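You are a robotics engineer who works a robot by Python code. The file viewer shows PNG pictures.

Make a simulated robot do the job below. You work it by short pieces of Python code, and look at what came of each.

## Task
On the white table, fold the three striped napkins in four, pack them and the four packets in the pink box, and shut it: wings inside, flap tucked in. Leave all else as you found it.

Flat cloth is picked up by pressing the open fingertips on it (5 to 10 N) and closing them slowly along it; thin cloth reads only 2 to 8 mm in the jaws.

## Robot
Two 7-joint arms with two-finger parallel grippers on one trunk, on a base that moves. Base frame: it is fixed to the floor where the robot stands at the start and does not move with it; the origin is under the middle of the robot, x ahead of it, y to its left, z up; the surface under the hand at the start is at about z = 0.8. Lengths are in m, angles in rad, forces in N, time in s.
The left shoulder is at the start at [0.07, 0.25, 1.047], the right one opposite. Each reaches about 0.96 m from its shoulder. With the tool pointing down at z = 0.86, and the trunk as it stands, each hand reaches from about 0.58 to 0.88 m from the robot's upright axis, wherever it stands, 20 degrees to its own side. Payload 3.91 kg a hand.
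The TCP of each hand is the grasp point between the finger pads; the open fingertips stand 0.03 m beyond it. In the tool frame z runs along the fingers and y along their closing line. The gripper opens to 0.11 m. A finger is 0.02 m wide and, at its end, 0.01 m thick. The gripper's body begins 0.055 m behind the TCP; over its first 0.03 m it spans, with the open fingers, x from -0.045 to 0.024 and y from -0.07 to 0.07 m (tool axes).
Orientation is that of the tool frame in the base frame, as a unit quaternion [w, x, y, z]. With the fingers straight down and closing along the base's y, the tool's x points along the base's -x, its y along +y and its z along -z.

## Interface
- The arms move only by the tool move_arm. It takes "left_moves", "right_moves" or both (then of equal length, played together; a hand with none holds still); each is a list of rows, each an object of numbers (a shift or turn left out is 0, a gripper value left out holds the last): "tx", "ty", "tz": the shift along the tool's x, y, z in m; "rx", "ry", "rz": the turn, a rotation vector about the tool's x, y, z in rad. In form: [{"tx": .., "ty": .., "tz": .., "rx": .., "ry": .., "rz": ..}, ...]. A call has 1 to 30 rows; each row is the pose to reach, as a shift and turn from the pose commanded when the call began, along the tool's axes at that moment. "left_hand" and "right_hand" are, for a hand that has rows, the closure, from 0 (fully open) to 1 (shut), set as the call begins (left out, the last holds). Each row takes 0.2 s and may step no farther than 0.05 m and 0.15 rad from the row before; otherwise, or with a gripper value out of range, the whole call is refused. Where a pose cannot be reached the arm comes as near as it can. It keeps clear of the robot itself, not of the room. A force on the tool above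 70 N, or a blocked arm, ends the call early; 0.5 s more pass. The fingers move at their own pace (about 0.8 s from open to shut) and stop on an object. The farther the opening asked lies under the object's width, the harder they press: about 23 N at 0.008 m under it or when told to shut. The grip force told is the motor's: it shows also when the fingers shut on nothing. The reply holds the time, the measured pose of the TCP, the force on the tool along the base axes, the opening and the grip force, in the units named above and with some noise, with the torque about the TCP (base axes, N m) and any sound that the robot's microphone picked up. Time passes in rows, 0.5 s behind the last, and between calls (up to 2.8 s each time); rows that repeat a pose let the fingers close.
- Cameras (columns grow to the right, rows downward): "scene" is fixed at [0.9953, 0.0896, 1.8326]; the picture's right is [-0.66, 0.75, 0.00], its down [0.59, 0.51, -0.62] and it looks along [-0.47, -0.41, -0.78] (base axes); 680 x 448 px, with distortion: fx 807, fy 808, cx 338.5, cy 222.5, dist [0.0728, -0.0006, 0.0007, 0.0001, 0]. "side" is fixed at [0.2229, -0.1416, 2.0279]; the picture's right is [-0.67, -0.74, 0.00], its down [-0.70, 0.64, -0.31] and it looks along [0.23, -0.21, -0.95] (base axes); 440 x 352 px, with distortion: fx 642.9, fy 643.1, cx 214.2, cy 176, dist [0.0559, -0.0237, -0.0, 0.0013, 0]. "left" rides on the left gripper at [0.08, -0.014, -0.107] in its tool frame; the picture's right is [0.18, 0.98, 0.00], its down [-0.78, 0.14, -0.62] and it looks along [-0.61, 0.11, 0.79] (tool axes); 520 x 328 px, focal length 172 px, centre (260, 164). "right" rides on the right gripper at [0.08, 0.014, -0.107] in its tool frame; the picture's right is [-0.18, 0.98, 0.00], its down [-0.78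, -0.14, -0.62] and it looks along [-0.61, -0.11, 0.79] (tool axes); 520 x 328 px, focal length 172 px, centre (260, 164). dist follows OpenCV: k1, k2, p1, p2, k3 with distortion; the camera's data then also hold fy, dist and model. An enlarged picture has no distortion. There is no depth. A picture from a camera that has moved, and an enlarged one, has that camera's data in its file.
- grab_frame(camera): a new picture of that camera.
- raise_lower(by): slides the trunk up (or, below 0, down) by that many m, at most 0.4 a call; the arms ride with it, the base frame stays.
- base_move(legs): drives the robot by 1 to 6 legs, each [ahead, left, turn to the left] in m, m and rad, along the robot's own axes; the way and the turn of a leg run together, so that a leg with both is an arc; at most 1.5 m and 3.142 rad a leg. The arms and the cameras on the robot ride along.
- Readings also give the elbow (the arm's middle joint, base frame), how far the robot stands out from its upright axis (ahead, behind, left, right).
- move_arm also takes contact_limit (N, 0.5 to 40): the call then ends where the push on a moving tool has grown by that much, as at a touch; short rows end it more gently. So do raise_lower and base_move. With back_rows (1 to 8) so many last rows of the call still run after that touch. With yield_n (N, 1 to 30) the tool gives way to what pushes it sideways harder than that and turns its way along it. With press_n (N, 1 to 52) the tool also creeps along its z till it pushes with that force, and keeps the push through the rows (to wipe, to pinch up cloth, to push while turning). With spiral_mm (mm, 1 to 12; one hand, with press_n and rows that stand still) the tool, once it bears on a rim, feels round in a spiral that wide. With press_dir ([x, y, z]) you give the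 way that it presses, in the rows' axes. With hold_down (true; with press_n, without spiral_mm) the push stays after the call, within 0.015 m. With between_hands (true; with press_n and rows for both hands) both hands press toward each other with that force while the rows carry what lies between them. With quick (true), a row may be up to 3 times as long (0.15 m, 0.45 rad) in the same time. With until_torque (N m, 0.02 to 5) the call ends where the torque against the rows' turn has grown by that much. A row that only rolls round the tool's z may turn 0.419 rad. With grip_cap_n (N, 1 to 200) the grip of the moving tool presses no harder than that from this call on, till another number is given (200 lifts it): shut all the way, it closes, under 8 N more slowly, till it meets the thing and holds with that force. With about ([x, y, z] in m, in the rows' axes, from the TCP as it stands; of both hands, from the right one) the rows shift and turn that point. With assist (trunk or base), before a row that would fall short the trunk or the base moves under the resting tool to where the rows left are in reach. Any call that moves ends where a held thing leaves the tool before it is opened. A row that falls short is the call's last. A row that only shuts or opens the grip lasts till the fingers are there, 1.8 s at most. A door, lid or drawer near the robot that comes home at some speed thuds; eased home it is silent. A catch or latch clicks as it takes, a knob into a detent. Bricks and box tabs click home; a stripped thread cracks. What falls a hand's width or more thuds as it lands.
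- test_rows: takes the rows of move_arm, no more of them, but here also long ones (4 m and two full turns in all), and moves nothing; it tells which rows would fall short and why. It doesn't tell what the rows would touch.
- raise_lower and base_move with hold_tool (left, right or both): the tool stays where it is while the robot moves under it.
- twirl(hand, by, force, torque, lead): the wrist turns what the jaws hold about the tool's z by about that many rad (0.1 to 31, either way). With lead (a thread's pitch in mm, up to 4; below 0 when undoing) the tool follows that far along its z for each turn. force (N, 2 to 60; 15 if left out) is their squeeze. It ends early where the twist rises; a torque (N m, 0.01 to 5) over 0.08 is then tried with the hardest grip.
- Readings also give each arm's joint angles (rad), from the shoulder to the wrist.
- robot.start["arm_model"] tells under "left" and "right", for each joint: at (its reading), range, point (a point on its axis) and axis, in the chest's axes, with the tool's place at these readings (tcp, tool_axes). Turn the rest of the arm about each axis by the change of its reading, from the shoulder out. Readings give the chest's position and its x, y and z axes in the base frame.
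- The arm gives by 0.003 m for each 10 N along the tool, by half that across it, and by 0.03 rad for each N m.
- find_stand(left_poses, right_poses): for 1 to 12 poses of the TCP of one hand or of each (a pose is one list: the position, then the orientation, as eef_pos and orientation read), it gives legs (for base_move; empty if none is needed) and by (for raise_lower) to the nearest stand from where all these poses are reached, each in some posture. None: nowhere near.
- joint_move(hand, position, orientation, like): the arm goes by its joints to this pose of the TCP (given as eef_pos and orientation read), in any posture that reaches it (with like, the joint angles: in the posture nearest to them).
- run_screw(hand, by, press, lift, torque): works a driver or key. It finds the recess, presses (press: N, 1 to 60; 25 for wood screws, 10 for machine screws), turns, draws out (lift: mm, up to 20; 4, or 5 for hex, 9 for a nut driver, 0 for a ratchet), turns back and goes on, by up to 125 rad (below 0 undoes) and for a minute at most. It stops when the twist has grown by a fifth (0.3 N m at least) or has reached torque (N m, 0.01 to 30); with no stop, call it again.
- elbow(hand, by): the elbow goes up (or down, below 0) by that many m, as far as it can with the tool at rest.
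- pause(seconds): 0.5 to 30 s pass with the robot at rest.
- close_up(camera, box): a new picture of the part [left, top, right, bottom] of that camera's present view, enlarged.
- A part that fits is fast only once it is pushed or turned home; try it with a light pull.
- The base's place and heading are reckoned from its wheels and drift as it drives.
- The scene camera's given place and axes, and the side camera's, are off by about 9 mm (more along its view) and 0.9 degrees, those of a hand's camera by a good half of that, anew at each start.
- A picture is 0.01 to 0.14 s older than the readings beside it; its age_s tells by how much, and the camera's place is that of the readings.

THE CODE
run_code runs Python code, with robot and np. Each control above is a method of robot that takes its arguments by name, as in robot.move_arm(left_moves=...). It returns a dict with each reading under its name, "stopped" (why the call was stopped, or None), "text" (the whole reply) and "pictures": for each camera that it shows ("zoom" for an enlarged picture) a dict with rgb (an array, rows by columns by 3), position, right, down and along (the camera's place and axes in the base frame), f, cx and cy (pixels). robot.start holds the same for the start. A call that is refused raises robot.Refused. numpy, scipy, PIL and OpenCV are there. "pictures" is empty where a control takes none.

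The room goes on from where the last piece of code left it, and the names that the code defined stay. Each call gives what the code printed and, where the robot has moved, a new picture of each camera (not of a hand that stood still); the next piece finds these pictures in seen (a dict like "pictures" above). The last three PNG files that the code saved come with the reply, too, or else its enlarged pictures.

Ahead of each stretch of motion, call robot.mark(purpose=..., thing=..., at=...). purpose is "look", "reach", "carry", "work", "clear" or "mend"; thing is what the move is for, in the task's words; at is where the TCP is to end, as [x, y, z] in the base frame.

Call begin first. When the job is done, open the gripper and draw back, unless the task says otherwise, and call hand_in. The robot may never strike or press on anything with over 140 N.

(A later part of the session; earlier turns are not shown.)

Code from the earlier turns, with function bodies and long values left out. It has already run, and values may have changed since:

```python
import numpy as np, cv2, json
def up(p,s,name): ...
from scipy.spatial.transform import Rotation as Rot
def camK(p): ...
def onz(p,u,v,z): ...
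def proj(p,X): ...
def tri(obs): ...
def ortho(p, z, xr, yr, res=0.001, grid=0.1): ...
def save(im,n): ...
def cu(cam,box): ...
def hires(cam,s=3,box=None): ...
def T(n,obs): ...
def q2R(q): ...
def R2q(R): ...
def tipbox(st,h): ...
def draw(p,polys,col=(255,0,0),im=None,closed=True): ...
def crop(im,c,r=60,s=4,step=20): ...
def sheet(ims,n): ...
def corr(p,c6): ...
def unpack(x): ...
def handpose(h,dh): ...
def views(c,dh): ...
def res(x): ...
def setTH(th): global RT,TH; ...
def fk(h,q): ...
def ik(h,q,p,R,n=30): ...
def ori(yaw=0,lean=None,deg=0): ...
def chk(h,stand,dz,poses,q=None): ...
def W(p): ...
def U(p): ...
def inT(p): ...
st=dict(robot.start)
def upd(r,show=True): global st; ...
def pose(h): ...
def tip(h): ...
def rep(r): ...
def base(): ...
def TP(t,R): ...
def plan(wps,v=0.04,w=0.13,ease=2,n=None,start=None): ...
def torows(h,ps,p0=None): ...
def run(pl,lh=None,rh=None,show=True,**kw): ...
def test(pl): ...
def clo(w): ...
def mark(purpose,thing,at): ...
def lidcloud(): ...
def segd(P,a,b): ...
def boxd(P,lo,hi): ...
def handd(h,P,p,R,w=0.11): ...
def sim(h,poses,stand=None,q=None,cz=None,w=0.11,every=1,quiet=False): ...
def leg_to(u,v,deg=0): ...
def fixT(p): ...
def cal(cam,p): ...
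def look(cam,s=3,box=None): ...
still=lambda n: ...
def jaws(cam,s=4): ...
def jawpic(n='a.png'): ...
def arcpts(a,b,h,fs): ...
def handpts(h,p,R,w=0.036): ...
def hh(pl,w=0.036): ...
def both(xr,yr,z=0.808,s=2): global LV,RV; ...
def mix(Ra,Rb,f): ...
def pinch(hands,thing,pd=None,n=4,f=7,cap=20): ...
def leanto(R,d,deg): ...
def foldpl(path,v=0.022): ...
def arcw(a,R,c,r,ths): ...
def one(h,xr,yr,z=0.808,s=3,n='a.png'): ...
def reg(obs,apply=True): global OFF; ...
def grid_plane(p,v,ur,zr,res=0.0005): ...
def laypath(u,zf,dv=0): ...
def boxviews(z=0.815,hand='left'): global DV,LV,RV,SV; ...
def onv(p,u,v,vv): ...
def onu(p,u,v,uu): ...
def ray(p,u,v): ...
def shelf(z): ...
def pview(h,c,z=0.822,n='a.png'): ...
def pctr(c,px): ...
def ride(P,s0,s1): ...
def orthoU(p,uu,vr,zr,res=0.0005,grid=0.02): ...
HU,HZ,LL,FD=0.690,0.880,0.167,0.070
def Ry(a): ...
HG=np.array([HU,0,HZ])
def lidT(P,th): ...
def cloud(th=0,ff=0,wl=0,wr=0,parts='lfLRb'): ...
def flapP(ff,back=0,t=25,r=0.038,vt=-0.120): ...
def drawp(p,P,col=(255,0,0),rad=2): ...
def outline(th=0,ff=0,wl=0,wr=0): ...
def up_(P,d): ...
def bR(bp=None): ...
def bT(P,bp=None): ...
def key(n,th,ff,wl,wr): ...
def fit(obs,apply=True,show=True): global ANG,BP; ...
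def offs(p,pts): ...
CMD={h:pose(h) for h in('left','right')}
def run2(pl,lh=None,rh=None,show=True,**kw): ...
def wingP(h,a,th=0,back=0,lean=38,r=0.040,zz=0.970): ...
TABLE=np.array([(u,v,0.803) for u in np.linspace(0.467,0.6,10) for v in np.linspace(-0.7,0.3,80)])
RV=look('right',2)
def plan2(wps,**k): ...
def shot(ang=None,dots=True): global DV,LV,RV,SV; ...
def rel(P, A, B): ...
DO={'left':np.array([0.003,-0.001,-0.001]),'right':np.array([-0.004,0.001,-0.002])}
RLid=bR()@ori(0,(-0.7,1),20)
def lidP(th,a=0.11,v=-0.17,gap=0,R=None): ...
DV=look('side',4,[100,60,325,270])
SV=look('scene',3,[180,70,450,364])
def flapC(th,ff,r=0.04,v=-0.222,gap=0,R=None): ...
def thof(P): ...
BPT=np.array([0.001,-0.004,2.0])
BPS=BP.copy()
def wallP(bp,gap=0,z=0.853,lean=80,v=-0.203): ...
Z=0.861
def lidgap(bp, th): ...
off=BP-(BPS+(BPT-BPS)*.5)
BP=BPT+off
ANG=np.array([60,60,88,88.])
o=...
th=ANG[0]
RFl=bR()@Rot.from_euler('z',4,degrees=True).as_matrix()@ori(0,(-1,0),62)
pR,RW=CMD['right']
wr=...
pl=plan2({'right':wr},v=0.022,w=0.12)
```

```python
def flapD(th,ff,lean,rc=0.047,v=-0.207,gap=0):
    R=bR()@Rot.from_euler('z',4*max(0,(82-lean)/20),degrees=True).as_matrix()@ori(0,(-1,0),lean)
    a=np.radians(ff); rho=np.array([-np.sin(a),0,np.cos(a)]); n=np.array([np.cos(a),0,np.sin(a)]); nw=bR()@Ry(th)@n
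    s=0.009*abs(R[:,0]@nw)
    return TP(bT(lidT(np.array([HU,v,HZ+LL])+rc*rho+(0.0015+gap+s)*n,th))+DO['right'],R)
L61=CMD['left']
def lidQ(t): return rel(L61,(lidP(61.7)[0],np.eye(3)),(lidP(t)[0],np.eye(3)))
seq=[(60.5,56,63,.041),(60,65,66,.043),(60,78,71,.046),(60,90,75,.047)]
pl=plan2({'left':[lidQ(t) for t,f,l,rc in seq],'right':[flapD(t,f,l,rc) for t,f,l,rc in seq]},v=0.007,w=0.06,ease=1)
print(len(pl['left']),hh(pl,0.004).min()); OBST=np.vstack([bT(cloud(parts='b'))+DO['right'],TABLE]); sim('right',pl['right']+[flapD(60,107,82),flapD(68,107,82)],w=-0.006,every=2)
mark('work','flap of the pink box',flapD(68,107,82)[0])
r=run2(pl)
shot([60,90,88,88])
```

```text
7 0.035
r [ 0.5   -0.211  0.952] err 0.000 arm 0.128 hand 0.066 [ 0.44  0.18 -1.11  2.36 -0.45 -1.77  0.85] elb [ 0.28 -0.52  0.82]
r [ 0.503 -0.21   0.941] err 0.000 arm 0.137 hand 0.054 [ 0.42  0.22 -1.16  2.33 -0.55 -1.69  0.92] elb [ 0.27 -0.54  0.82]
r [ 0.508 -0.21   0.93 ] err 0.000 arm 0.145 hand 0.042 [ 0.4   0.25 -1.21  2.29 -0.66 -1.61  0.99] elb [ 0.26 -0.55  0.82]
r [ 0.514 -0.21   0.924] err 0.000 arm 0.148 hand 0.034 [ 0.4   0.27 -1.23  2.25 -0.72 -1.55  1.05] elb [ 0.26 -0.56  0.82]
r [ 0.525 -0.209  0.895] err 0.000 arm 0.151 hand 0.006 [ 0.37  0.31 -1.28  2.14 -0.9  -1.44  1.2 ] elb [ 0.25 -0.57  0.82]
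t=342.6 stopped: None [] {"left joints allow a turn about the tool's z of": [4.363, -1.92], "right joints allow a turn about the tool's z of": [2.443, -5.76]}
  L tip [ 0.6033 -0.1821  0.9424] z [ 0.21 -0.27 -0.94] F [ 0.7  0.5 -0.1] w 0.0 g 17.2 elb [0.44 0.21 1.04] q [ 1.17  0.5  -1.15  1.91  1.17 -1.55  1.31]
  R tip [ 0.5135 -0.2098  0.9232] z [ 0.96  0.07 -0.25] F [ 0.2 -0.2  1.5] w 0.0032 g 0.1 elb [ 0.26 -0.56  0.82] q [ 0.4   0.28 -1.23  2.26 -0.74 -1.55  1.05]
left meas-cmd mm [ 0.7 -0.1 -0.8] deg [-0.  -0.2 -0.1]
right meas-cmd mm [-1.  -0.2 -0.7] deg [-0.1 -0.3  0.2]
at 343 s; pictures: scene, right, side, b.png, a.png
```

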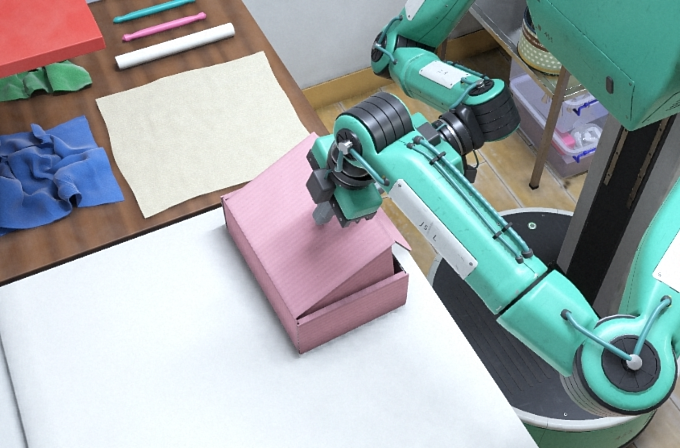

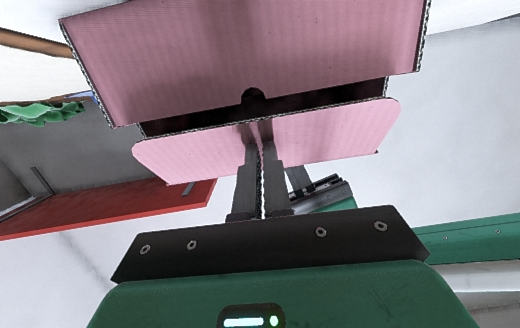

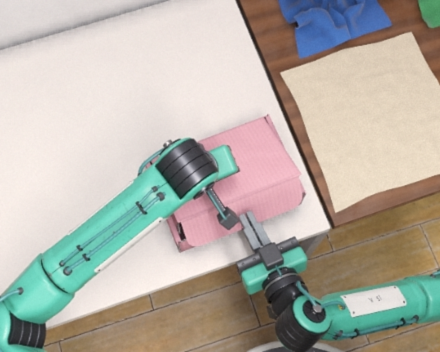

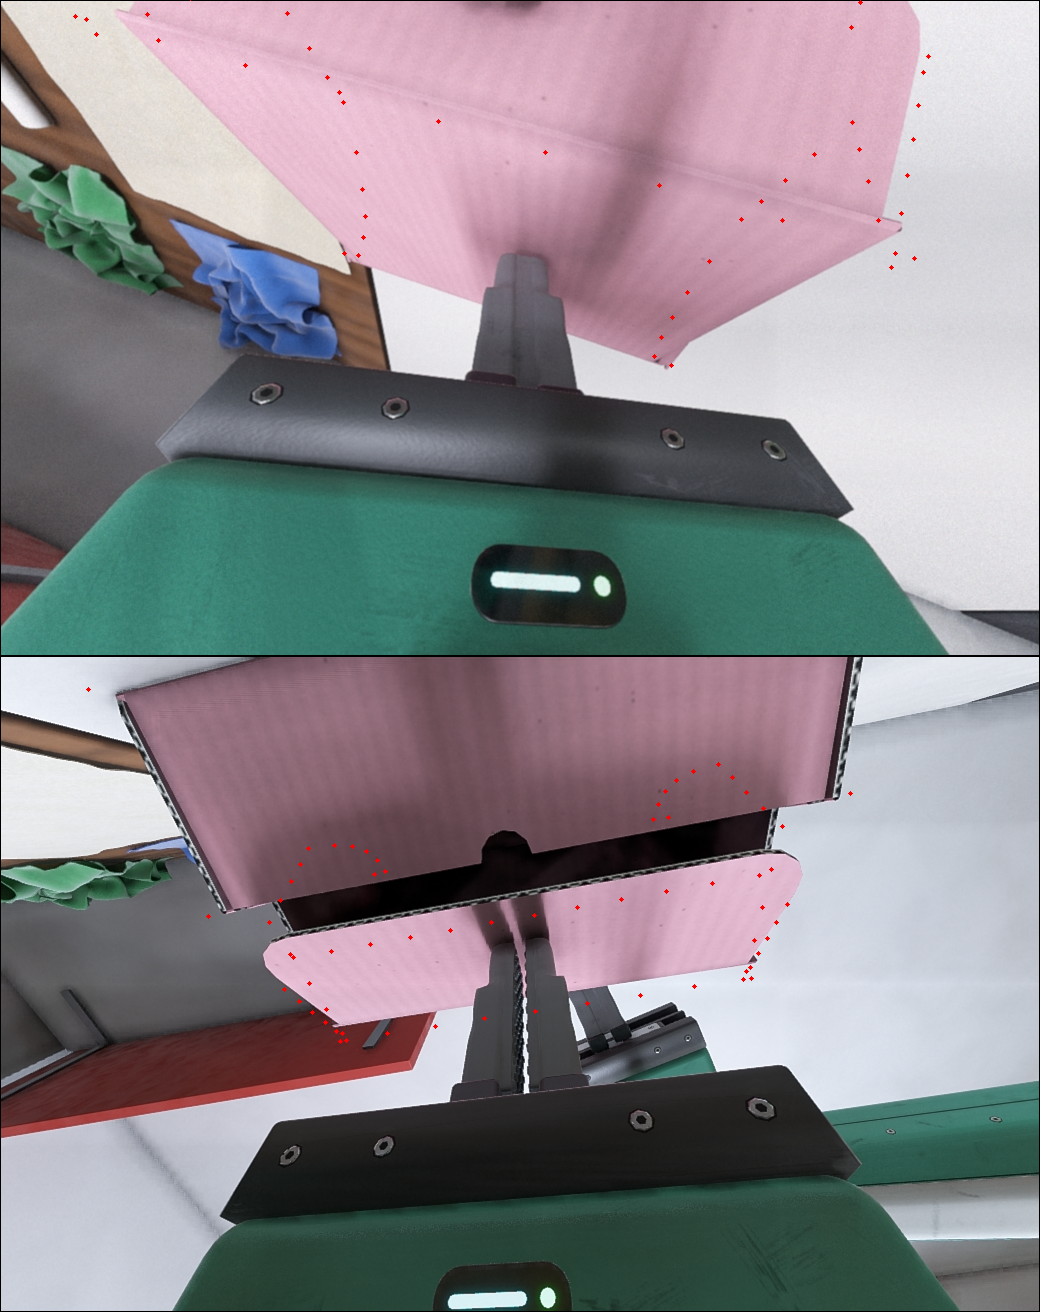

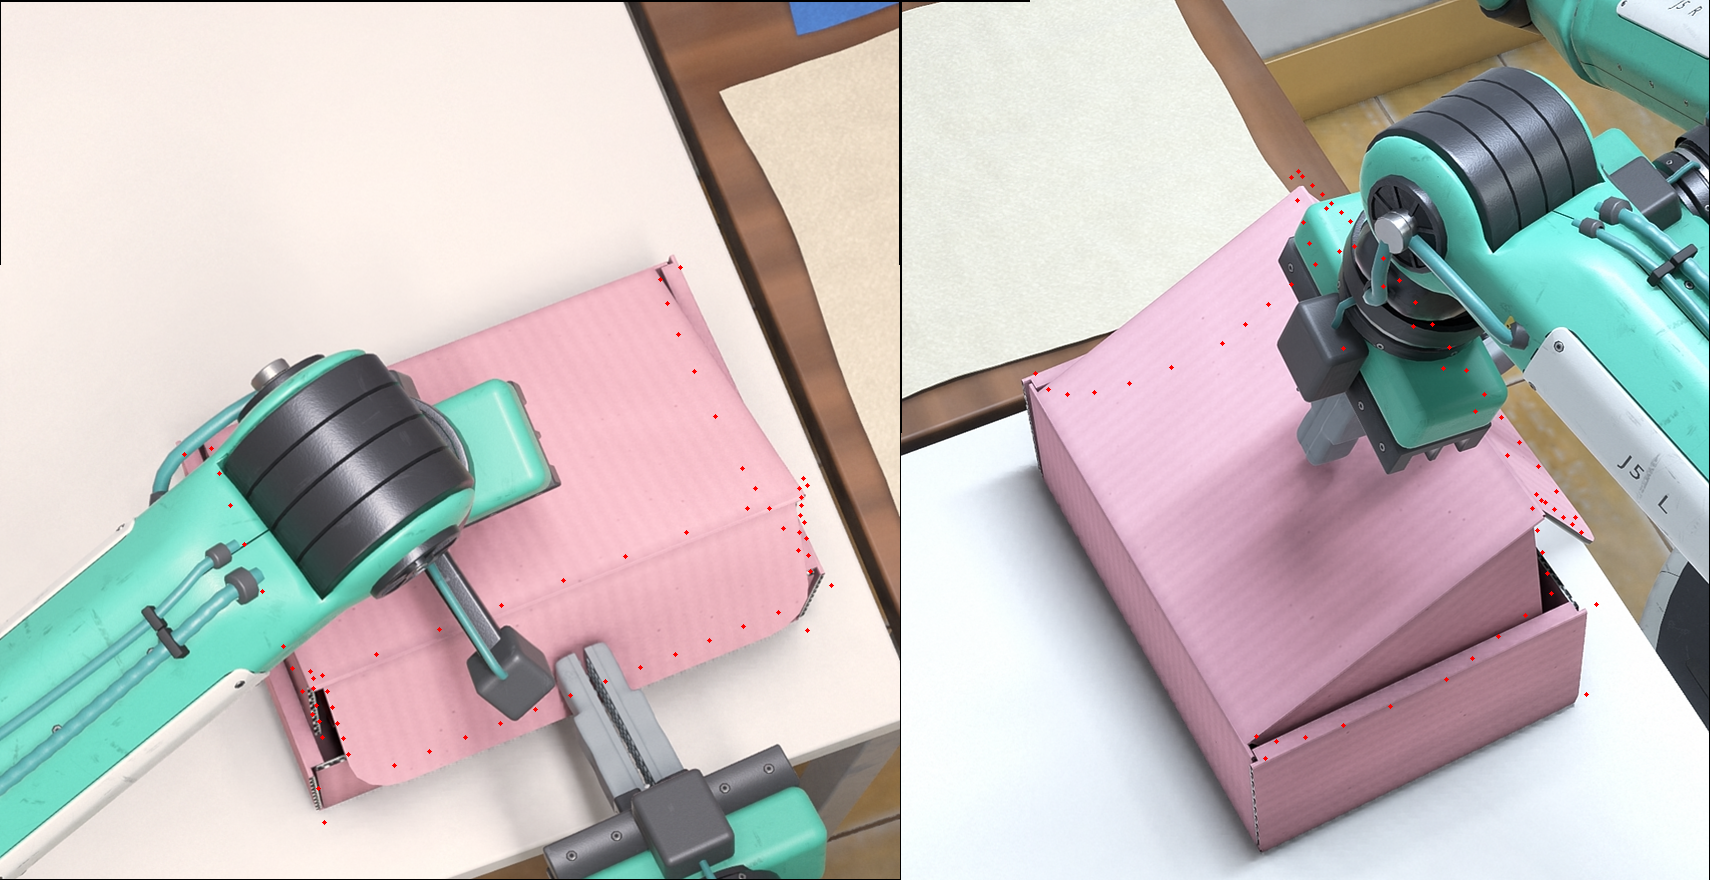

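```python
import inspect
obs=[(DV,'BRt',675,256),(DV,'lidR',801,494),(DV,'lidL',313,691),(DV,'FLt',309,773),(DV,'FLb',319,809),(DV,'FRt',823,573),(DV,'wLt',319,736),(DV,'fL',400,784),(DV,'fR',778,633),
(SV,'BLt',352,763),(SV,'BRt',122,382),(SV,'FLt',686,612),(SV,'FLb',676,704),(SV,'lidR',399,187),(SV,'lidL',644,517)]
fit(obs)
print(offs(RV,[('FRt',224,911-656),('FLt',838,798-656),('lidR',333,1026-656),('lidL',756,962-656)]))
print(lidgap(BP,ANG[0]))
shot()
```

```text
box [0.0052 0.0035 2.7392] lid,flap,wl,wr [65.1 78.4 88.2 88. ] res mm [0.9 0.8 1.4 1.5 0.7 0.2 1.7 0.7 1.1 1.5 1.6 0.9 1.6 1.7 1.4]
offset [-0.0037 -0.0009  0.0005] res [-0.6  4.9  0.7  0.3  0.  -2.  -0.3 -4.2]
[-0.0037 -0.0009  0.0005]
(np.float64(0.0084), np.float64(0.1132))
at 343 s; pictures: b.png, a.png
```

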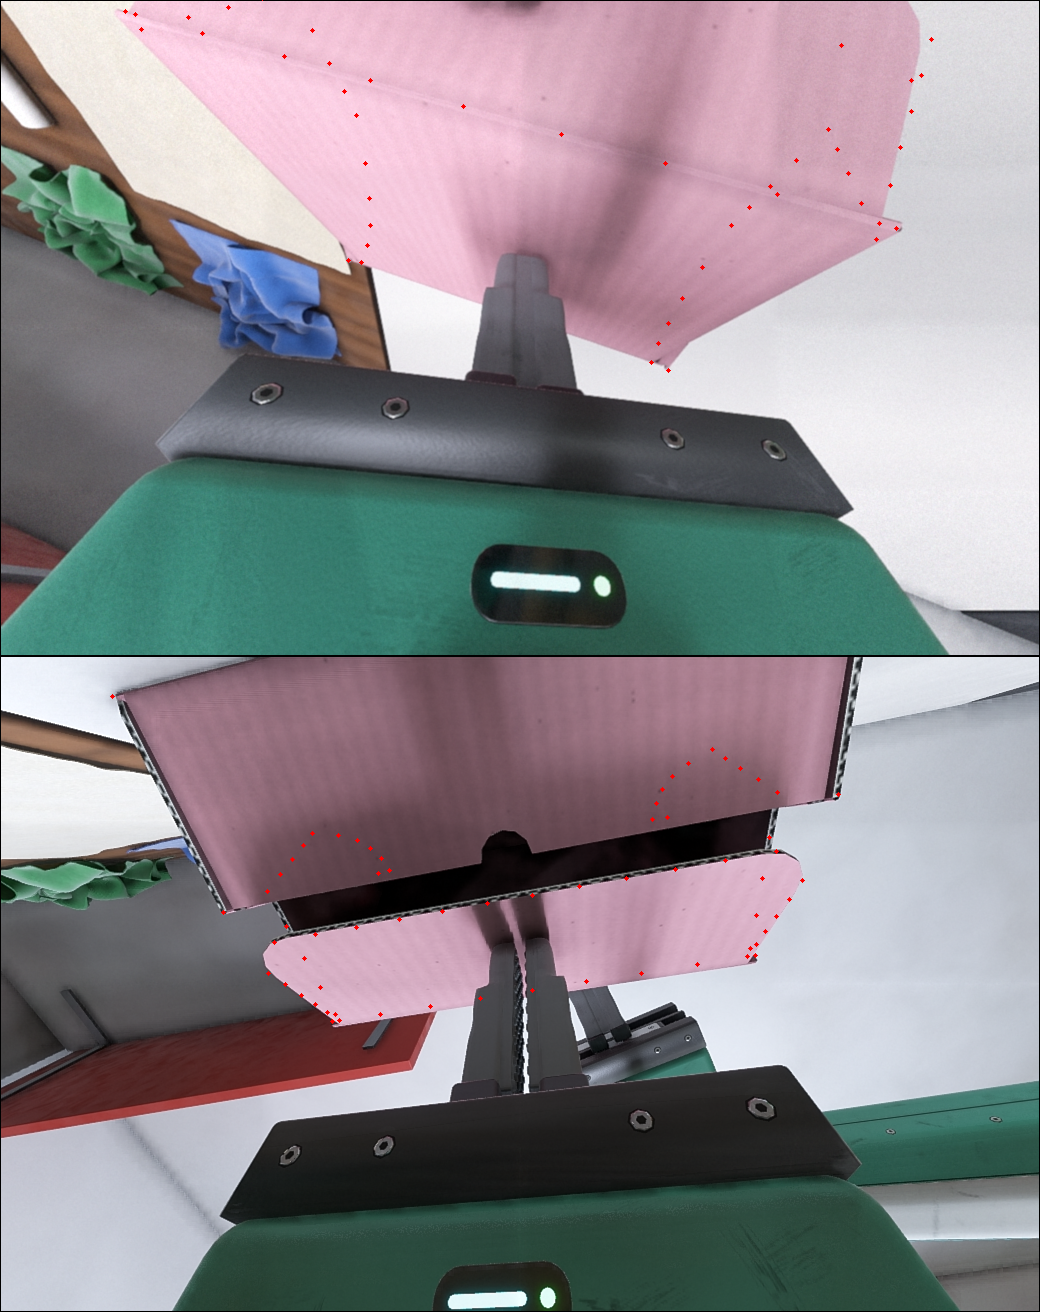

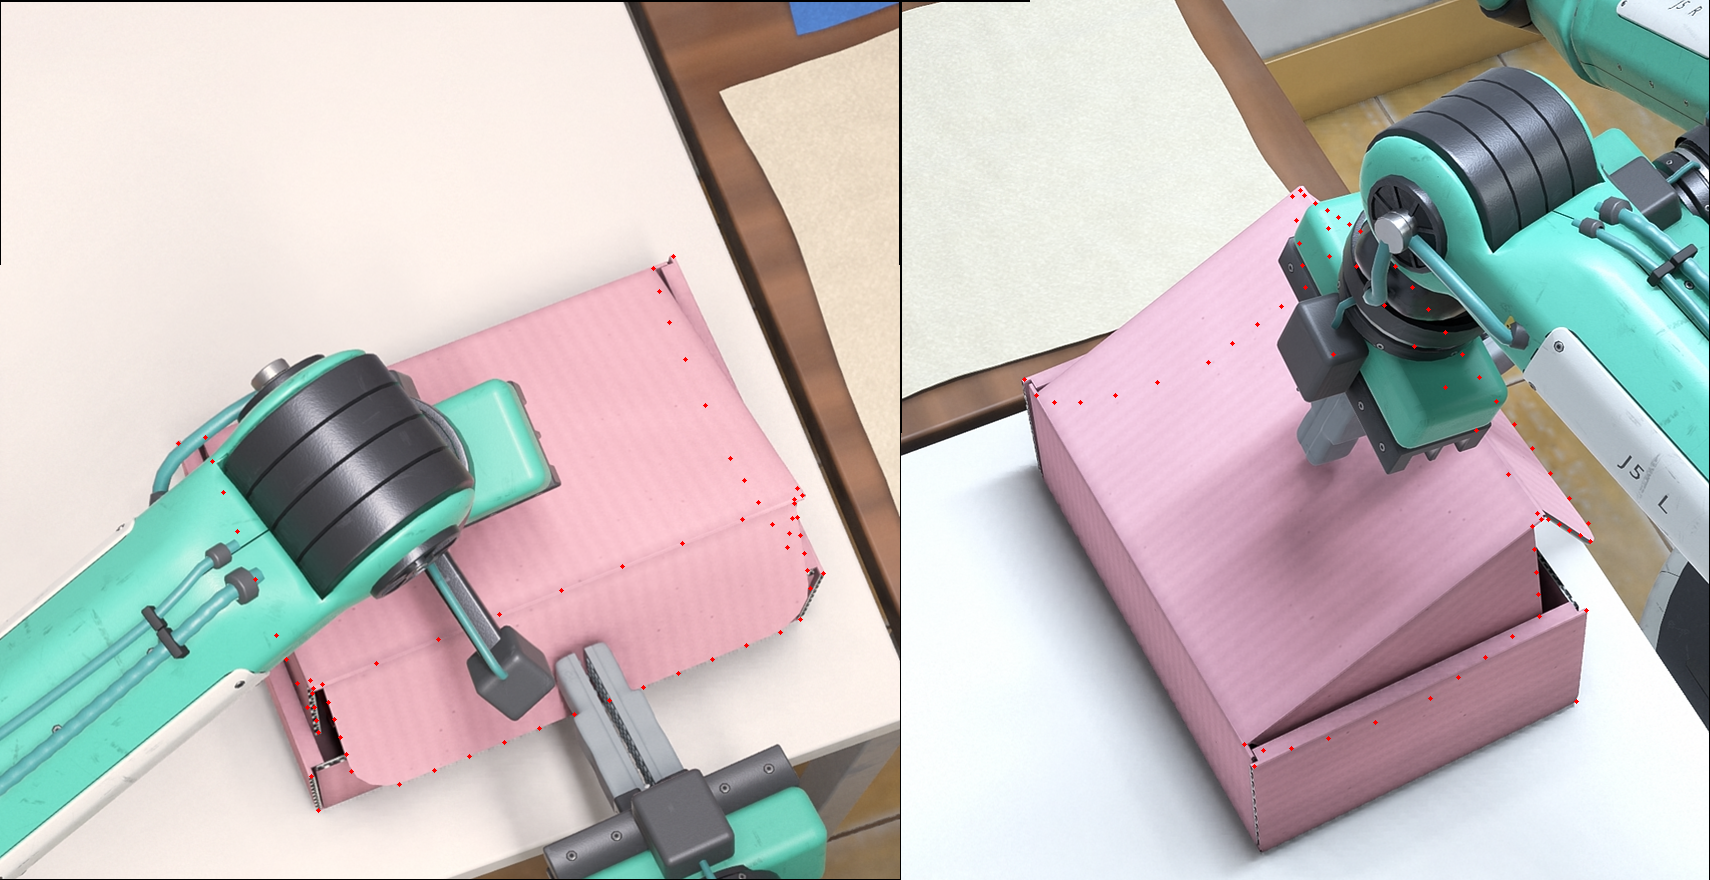

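```python
def flapgap(bp,th,ff):
    p,R=pose('right'); t=p+.03*R[:,2]-0.009*R[:,0]-DO['right']
    q=Ry(th).T@bR(bp).T@(t-bT(HG+[0,-0.2,0],bp))-[0,0,LL]
    a=np.radians(ff); rho=np.array([-np.sin(a),0,np.cos(a)]); n=np.array([np.cos(a),0,np.sin(a)])
    return round(q@n-0.0015,4),round(q@rho,4),round(q[1]-0.2,4)
print(HG, pose('right')[1].round(2), pose('left')[1].round(2), RLid.round(2))
print(flapgap(BP,*ANG[:2]))
def flapE(th,ff,lean,rc,gap=0,v=-0.207,dz=0):
    R=bR()@Rot.from_euler('z',4*max(0,(82-lean)/20),degrees=True).as_matrix()@ori(0,(-1,0),lean)
    a=np.radians(ff); rho=np.array([-np.sin(a),0,np.cos(a)]); n=np.array([np.cos(a),0,np.sin(a)])
    return TP(bT(lidT(np.array([HU,v,HZ+LL])+rc*rho+(0.0015+gap)*n,th))+0.009*R[:,0]+DO['right']+[0,0,dz],R)
g,rc,vv=flapgap(BP,*ANG[:2])
print(CMD['right'][0],flapE(ANG[0],ANG[1],75,rc,g,vv)[0])
for th,ff,le in((62.5,80,76),(62.5,90,79),(62.5,100,81),(62.5,107,82),(66,107,82),(69,106,82)):
    P=flapE(th,ff,le,rc,g,vv); print(th,ff,(P[0]+.03*P[1][:,2]).round(4), 'flap tip',key('fL',th,ff,88,88).round(4))
```

```text
[0.69 0.   0.88] [[-0.25 -0.07  0.96]
 [-0.02  1.    0.07]
 [-0.97 -0.   -0.25]] [[-0.98 -0.01  0.21]
 [-0.07  0.96 -0.27]
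 [-0.2  -0.28 -0.94]] [[-0.98 -0.02  0.21]
 [-0.08  0.96 -0.27]
 [-0.2  -0.28 -0.94]]
(np.float64(0.0084), np.float64(0.029), np.float64(-0.2078))
[ 0.4856 -0.2118  0.9315] [ 0.4845 -0.2119  0.931 ]
62.5 80 [ 0.5166 -0.2097  0.9304] flap tip [ 0.4993 -0.1135  0.9016]
62.5 90 [ 0.5204 -0.2095  0.9261] flap tip [ 0.5095 -0.1135  0.895 ]
62.5 100 [ 0.5247 -0.2093  0.9225] flap tip [ 0.5208 -0.1135  0.8904]
62.5 107 [ 0.528  -0.2091  0.9205] flap tip [ 0.5291 -0.1135  0.8883]
66 107 [ 0.5252 -0.2092  0.9104] flap tip [ 0.5289 -0.1135  0.8784]
69 106 [ 0.5228 -0.2093  0.9019] flap tip [ 0.528  -0.1135  0.8701]
at 343 s; pictures: none, as the robot has not moved
```

```python
def flapgap(bp,th,ff):
    p,R=pose('right'); t=p+.03*R[:,2]+0.009*R[:,0]-DO['right']
    q=Ry(th).T@bR(bp).T@(t-bT(HG+[0,-0.2,0],bp))-[0,0,LL]
    a=np.radians(ff); rho=np.array([-np.sin(a),0,np.cos(a)]); n=np.array([np.cos(a),0,np.sin(a)])
    return round(q@n-0.0015,4),round(q@rho,4),round(q[1]-0.2,4)
def flapE(th,ff,lean,rc,gap=0,v=-0.207,dz=0):
    R=bR()@Rot.from_euler('z',4*max(0,(82-lean)/20),degrees=True).as_matrix()@ori(0,(-1,0),lean)
    a=np.radians(ff); rho=np.array([-np.sin(a),0,np.cos(a)]); n=np.array([np.cos(a),0,np.sin(a)])
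    return TP(bT(lidT(np.array([HU,v,HZ+LL])+rc*rho+(0.0015+gap)*n,th))-0.009*R[:,0]+DO['right']+[0,0,dz],R)
g,rc,vv=flapgap(BP,*ANG[:2]); print(g,rc,vv)
print(CMD['right'][0],flapE(ANG[0],ANG[1],75,rc,g,vv)[0])
for th,ff,le in((62.5,80,76),(62.5,90,79),(62.5,100,81),(62.5,107,82),(66,107,82),(69,106,82)):
    P=flapE(th,ff,le,rc,g,vv); print(th,ff,(P[0]+.03*P[1][:,2]).round(4))
pl=plan2({'left':[lidP(62.5,0.085,gap=0.005),lidP(62.5,0.06,gap=0.002)],'right':[flapE(64.3,78.5,75.5,rc,g,vv),flapE(62.5,80,76,rc,g,vv,dz=0.001)]},v=0.02,ease=1)
print(len(pl['left']),hh(pl,0.003)); print(test(pl))
OBST=bT(cloud(62.5,80,88,88)); sim('left',pl['left'],w=0.003); sim('right',pl['right'],w=0.003)
```

```text
0.0017 0.0457 -0.2079
[ 0.4856 -0.2118  0.9315] [ 0.4846 -0.2119  0.931 ]
62.5 80 [ 0.5161 -0.2097  0.9305]
62.5 90 [ 0.522  -0.2095  0.9259]
62.5 100 [ 0.5289 -0.2091  0.9224]
62.5 107 [ 0.534  -0.2089  0.9207]
66 107 [ 0.5323 -0.209   0.9109]
69 106 [ 0.5305 -0.2091  0.9025]
4 [0.07  0.076 0.08  0.082]
4 rows; every row is in reach
None
l [ 0.61  -0.178  0.94 ] err 0.000 arm 0.125 hand 0.006 [ 1.16  0.52 -1.15  1.89  1.17 -1.55  1.29] elb [0.44 0.21 1.04]
l [ 0.627 -0.173  0.932] err 0.000 arm 0.120 hand 0.005 [ 1.16  0.52 -1.15  1.84  1.17 -1.52  1.25] elb [0.44 0.21 1.04]
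l [ 0.642 -0.172  0.922] err 0.000 arm 0.113 hand 0.004 [ 1.15  0.51 -1.16  1.79  1.16 -1.5   1.21] elb [0.44 0.21 1.04]
l [ 0.65  -0.172  0.917] err 0.000 arm 0.109 hand 0.003 [ 1.15  0.5  -1.16  1.76  1.16 -1.49  1.19] elb [0.44 0.21 1.04]
r [ 0.514 -0.21   0.924] err 0.000 arm 0.170 hand 0.003 [ 0.4   0.27 -1.23  2.25 -0.73 -1.55  1.05] elb [ 0.26 -0.56  0.82]
r [ 0.514 -0.21   0.925] err 0.000 arm 0.170 hand 0.004 [ 0.4   0.27 -1.23  2.25 -0.73 -1.55  1.05] elb [ 0.26 -0.56  0.82]
r [ 0.515 -0.21   0.929] err 0.000 arm 0.170 hand 0.004 [ 0.4   0.27 -1.23  2.25 -0.73 -1.55  1.05] elb [ 0.26 -0.55  0.82]
r [ 0.516 -0.21   0.932] err 0.000 arm 0.170 hand 0.006 [ 0.4   0.27 -1.23  2.26 -0.73 -1.55  1.04] elb [ 0.26 -0.55  0.82]
at 343 s; pictures: scene, side
```

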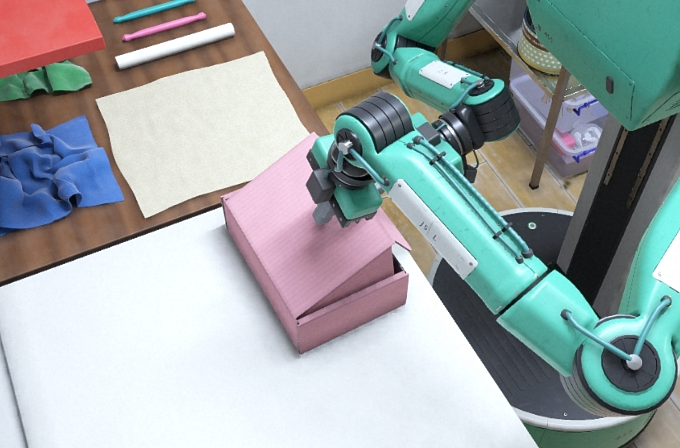

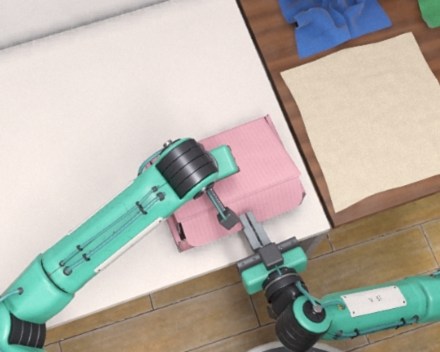

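```python
mark('work','the pink box: fold the flap in',tip('right')+[0.002,0,0.008])
r=run2(pl)
shot([62.5,80,88,88])
print(lidgap(BP,62.5),flapgap(BP,62.5,80))
```

```text
t=343.8 stopped: None [] {"left joints allow a turn about the tool's z of": [4.189, -2.269], "right joints allow a turn about the tool's z of": [2.443, -5.76]}
  L tip [ 0.6502 -0.172   0.9172] z [ 0.21 -0.27 -0.94] F [0.1 0.4 1.8] w 0.0 g 16.8 elb [0.44 0.21 1.04] q [ 1.15  0.49 -1.15  1.76  1.16 -1.49  1.18]
  R tip [ 0.5151 -0.21    0.9311] z [ 0.97  0.07 -0.24] F [0.6 0.2 0.7] w 0.0032 g 0.1 elb [ 0.26 -0.56  0.82] q [ 0.4   0.27 -1.23  2.26 -0.74 -1.55  1.04]
left meas-cmd mm [0.4 0.1 0.7] deg [-0.1 -0.2 -0.1]
right meas-cmd mm [-0.9 -0.4 -0.5] deg [-0.  -0.   0.4]
(np.float64(0.0028), np.float64(0.0599)) (np.float64(0.0028), np.float64(0.0459), np.float64(-0.2081))
at 344 s; pictures: scene, right, left, side, b.png, a.png
```

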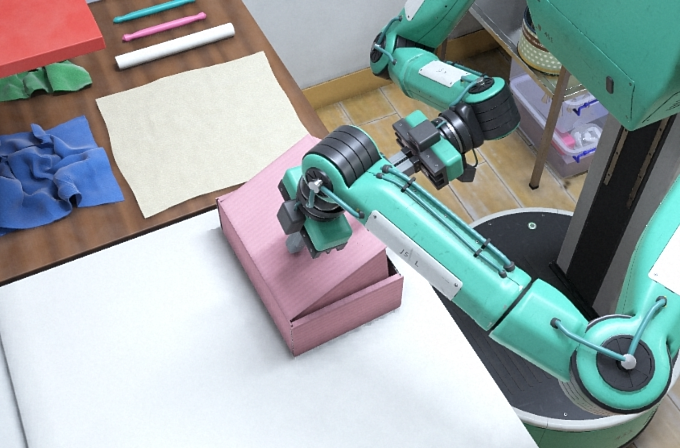

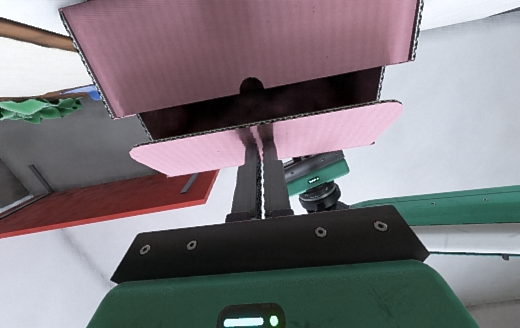

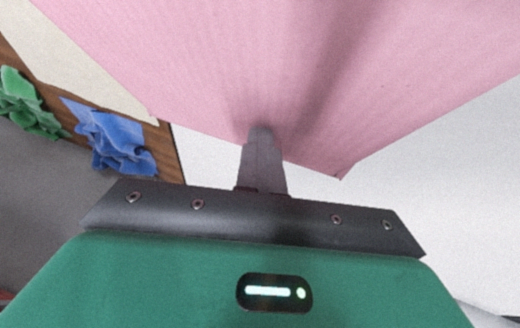

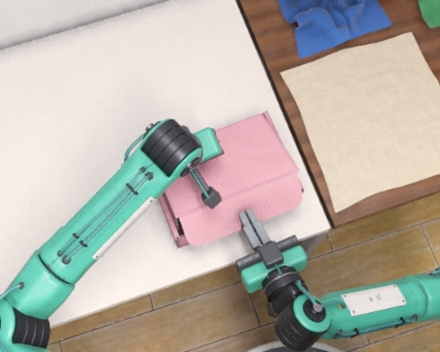

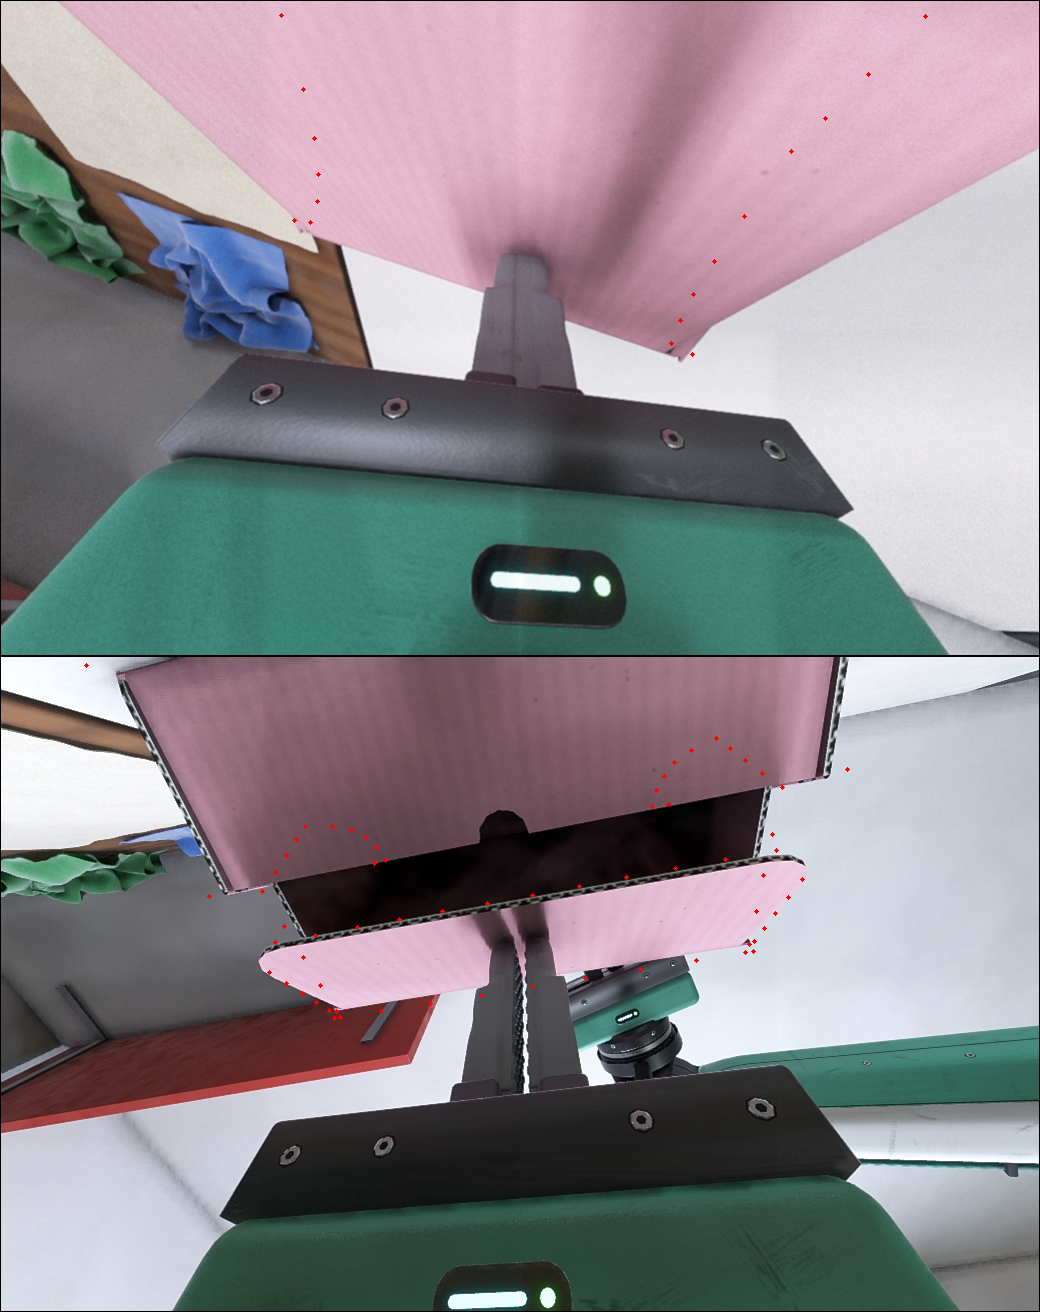

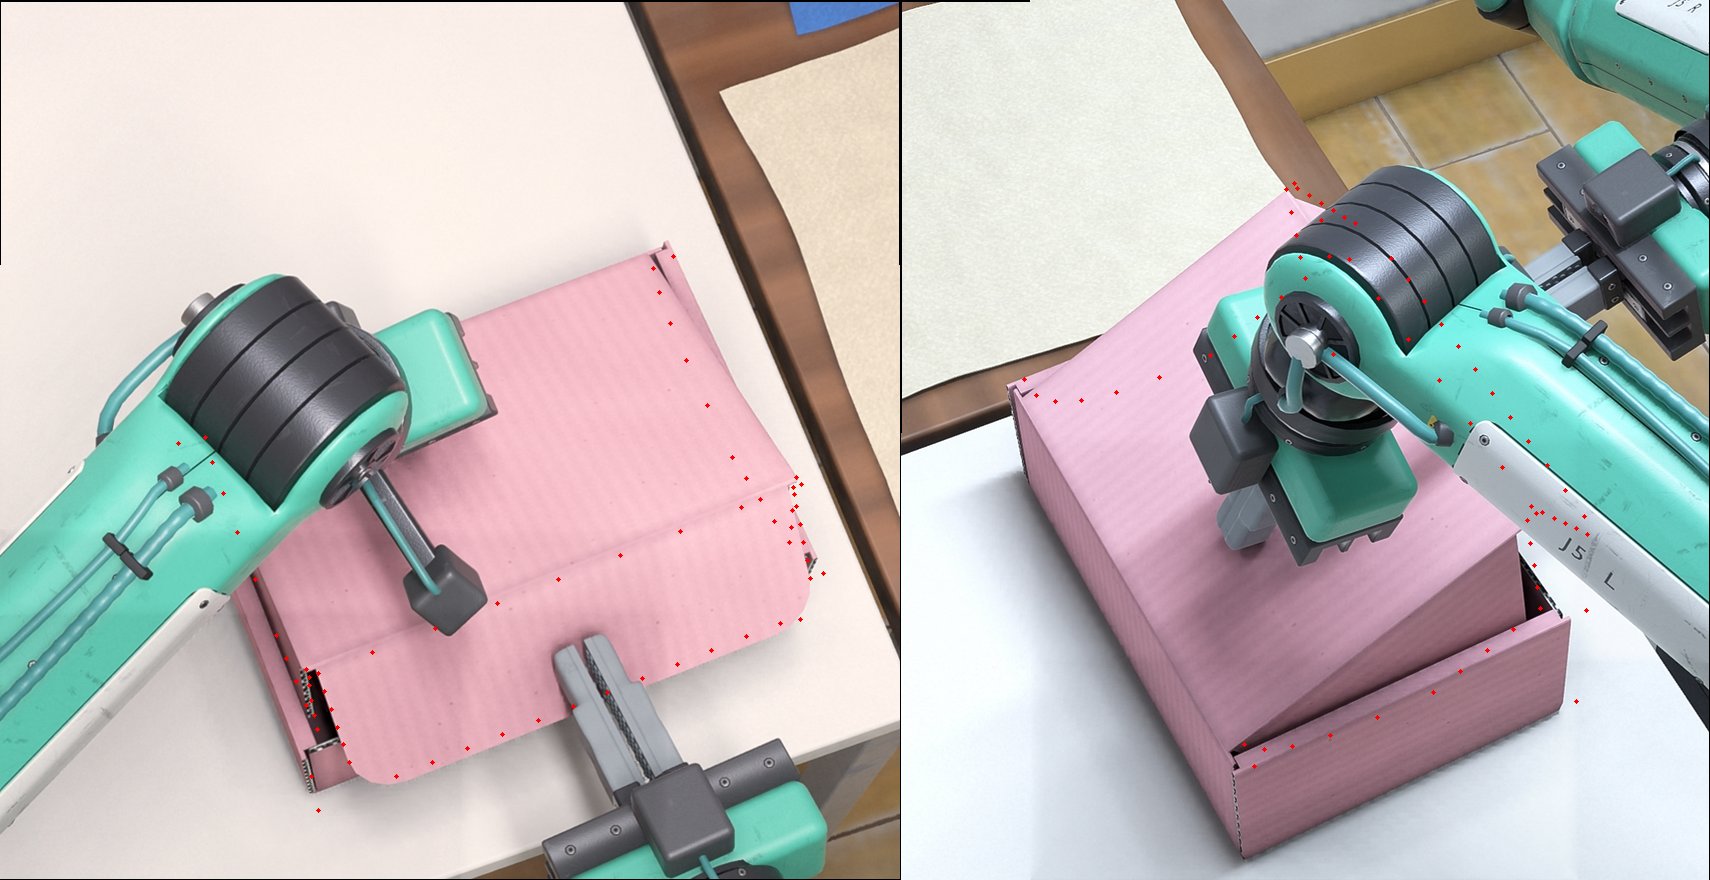

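```python
obs=[(DV,'BRt',668,241),(DV,'lidR',796,478),(DV,'lidL',307,673),(DV,'FLt',303,757),(DV,'FLb',311,792),(DV,'FRt',817,558),(DV,'wLt',313,718),(DV,'fL',398,783),(DV,'fR',776,631),
(SV,'BLt',335,769),(SV,'BRt',107,387),(SV,'FLt',670,619),(SV,'FLb',660,711),(SV,'lidR',388,194)]
fit(obs)
print(lidgap(BP,ANG[0]),flapgap(BP,*ANG[:2]))
r=upd(robot.pause(seconds=0.5)) if False else None
print(st['left_force on the tool'] if 'left_force on the tool' in st else [k for k in st])
```

```text
box [0.0136 0.0037 2.5222] lid,flap,wl,wr [65.6 69.7 88.7 88. ] res mm [0.4 1.8 0.8 0.6 0.7 0.5 1.4 0.9 2.5 1.9 1.6 0.5 1.4 1.7]
(np.float64(0.0025), np.float64(0.0674)) (np.float64(0.0058), np.float64(0.0435), np.float64(-0.2083))
['stopped', 'text', 'time_s', 'left_eef_pos', 'left_orientation', 'left_force', 'left_wrist_torque', 'left_gripper_width', 'left_gripper_force', 'left_joint angles', 'left_elbow', 'right_eef_pos', 'right_orientation', 'right_force', 'right_wrist_torque', 'right_gripper_width', 'right_gripper_force', 'right_joint angles', 'right_elbow', 'trunk travel left (down, up)', 'robot x, y, heading', 'stands out', 'chest position', 'chest axes', 'pictures', 'arm_model', "left joints allow a turn about the tool's z of", "right joints allow a turn about the tool's z of", 'left_mean force', 'right_mean force', 'left_still pressing with', 'right_still pressing with']
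at 344 s; pictures: none, as the robot has not moved
```

```python
def backP(gap,depth=0.016,v=-0.207,bp=None):
    R=RLid
    return TP(bT([0.692+gap,v,0.881],bp)-0.010*R[:,0]+depth*R[:,2]+DO['left'],R)
wp=[lidP(65.6,0.03,v=-0.185,gap=0.012),backP(0.006,-0.014,v=-0.207),backP(0.009,0.010),backP(0.0,0.016)]
pl=plan2({'left':wp},v=0.025,ease=1)
print(len(pl['left'])); test(pl)
OBST=np.vstack([bT(cloud(65.6,70,88,88)),bT(np.array([(0.692,v,z) for v in np.linspace(-.335,-.079,60) for z in np.linspace(.81,.881,12)]))]); sim('left',pl['left'],w=0.003);
```

```text
6
6 rows; every row is in reach
l [ 0.66  -0.176  0.916] err 0.000 arm 0.115 hand 0.006 [ 1.15  0.48 -1.16  1.72  1.16 -1.48  1.17] elb [0.44 0.2  1.04]
l [ 0.681 -0.183  0.912] err 0.000 arm 0.113 hand 0.010 [ 1.16  0.44 -1.16  1.64  1.15 -1.47  1.13] elb [0.45 0.19 1.04]
l [ 0.701 -0.19   0.907] err 0.000 arm 0.110 hand 0.014 [ 1.17  0.41 -1.16  1.56  1.15 -1.45  1.09] elb [0.46 0.17 1.04]
l [ 0.719 -0.196  0.896] err 0.000 arm 0.104 hand 0.010 [ 1.17  0.37 -1.17  1.48  1.14 -1.42  1.05] elb [0.46 0.16 1.04]
l [ 0.725 -0.202  0.876] err 0.000 arm 0.090 hand 0.008 [ 1.16  0.35 -1.18  1.43  1.13 -1.39  1.03] elb [0.46 0.15 1.03]
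l [ 0.718 -0.204  0.87 ] err 0.000 arm 0.083 hand 0.000 [ 1.14  0.35 -1.19  1.46  1.12 -1.39  1.05] elb [0.46 0.15 1.02]
at 344 s; pictures: scene, side
```

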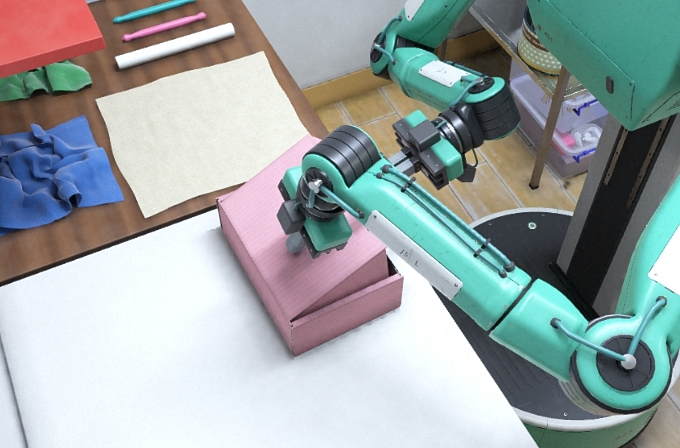

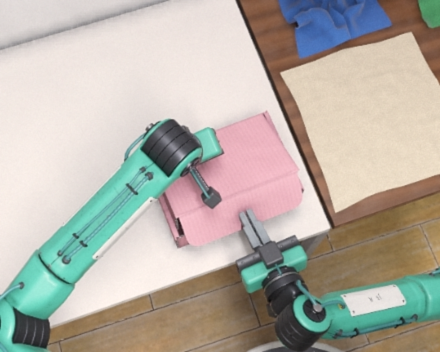

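```python
mark('reach','the pink box: steady it from behind',wp[-1][0])
r=run2(pl)
shot()
```

```text
t=345.3 stopped: None [] {"left joints allow a turn about the tool's z of": [4.014, -2.618]}
  L tip [ 0.7187 -0.2034  0.8689] z [ 0.21 -0.27 -0.94] F [0.9 0.9 0.3] w 0.0 g 17.0 elb [0.45 0.15 1.03] q [ 1.15  0.35 -1.2   1.45  1.12 -1.38  1.04]
  R tip [ 0.5152 -0.21    0.931 ] z [ 0.97  0.07 -0.24] F [0.5 0.4 0.3] w 0.0032 g 0.1 elb [ 0.26 -0.56  0.82] q [ 0.4   0.27 -1.23  2.26 -0.74 -1.55  1.04]
left meas-cmd mm [ 0.9  0.7 -1. ] deg [-0.1 -0.2 -0.1]
at 345 s; pictures: scene, left, side, b.png, a.png
```

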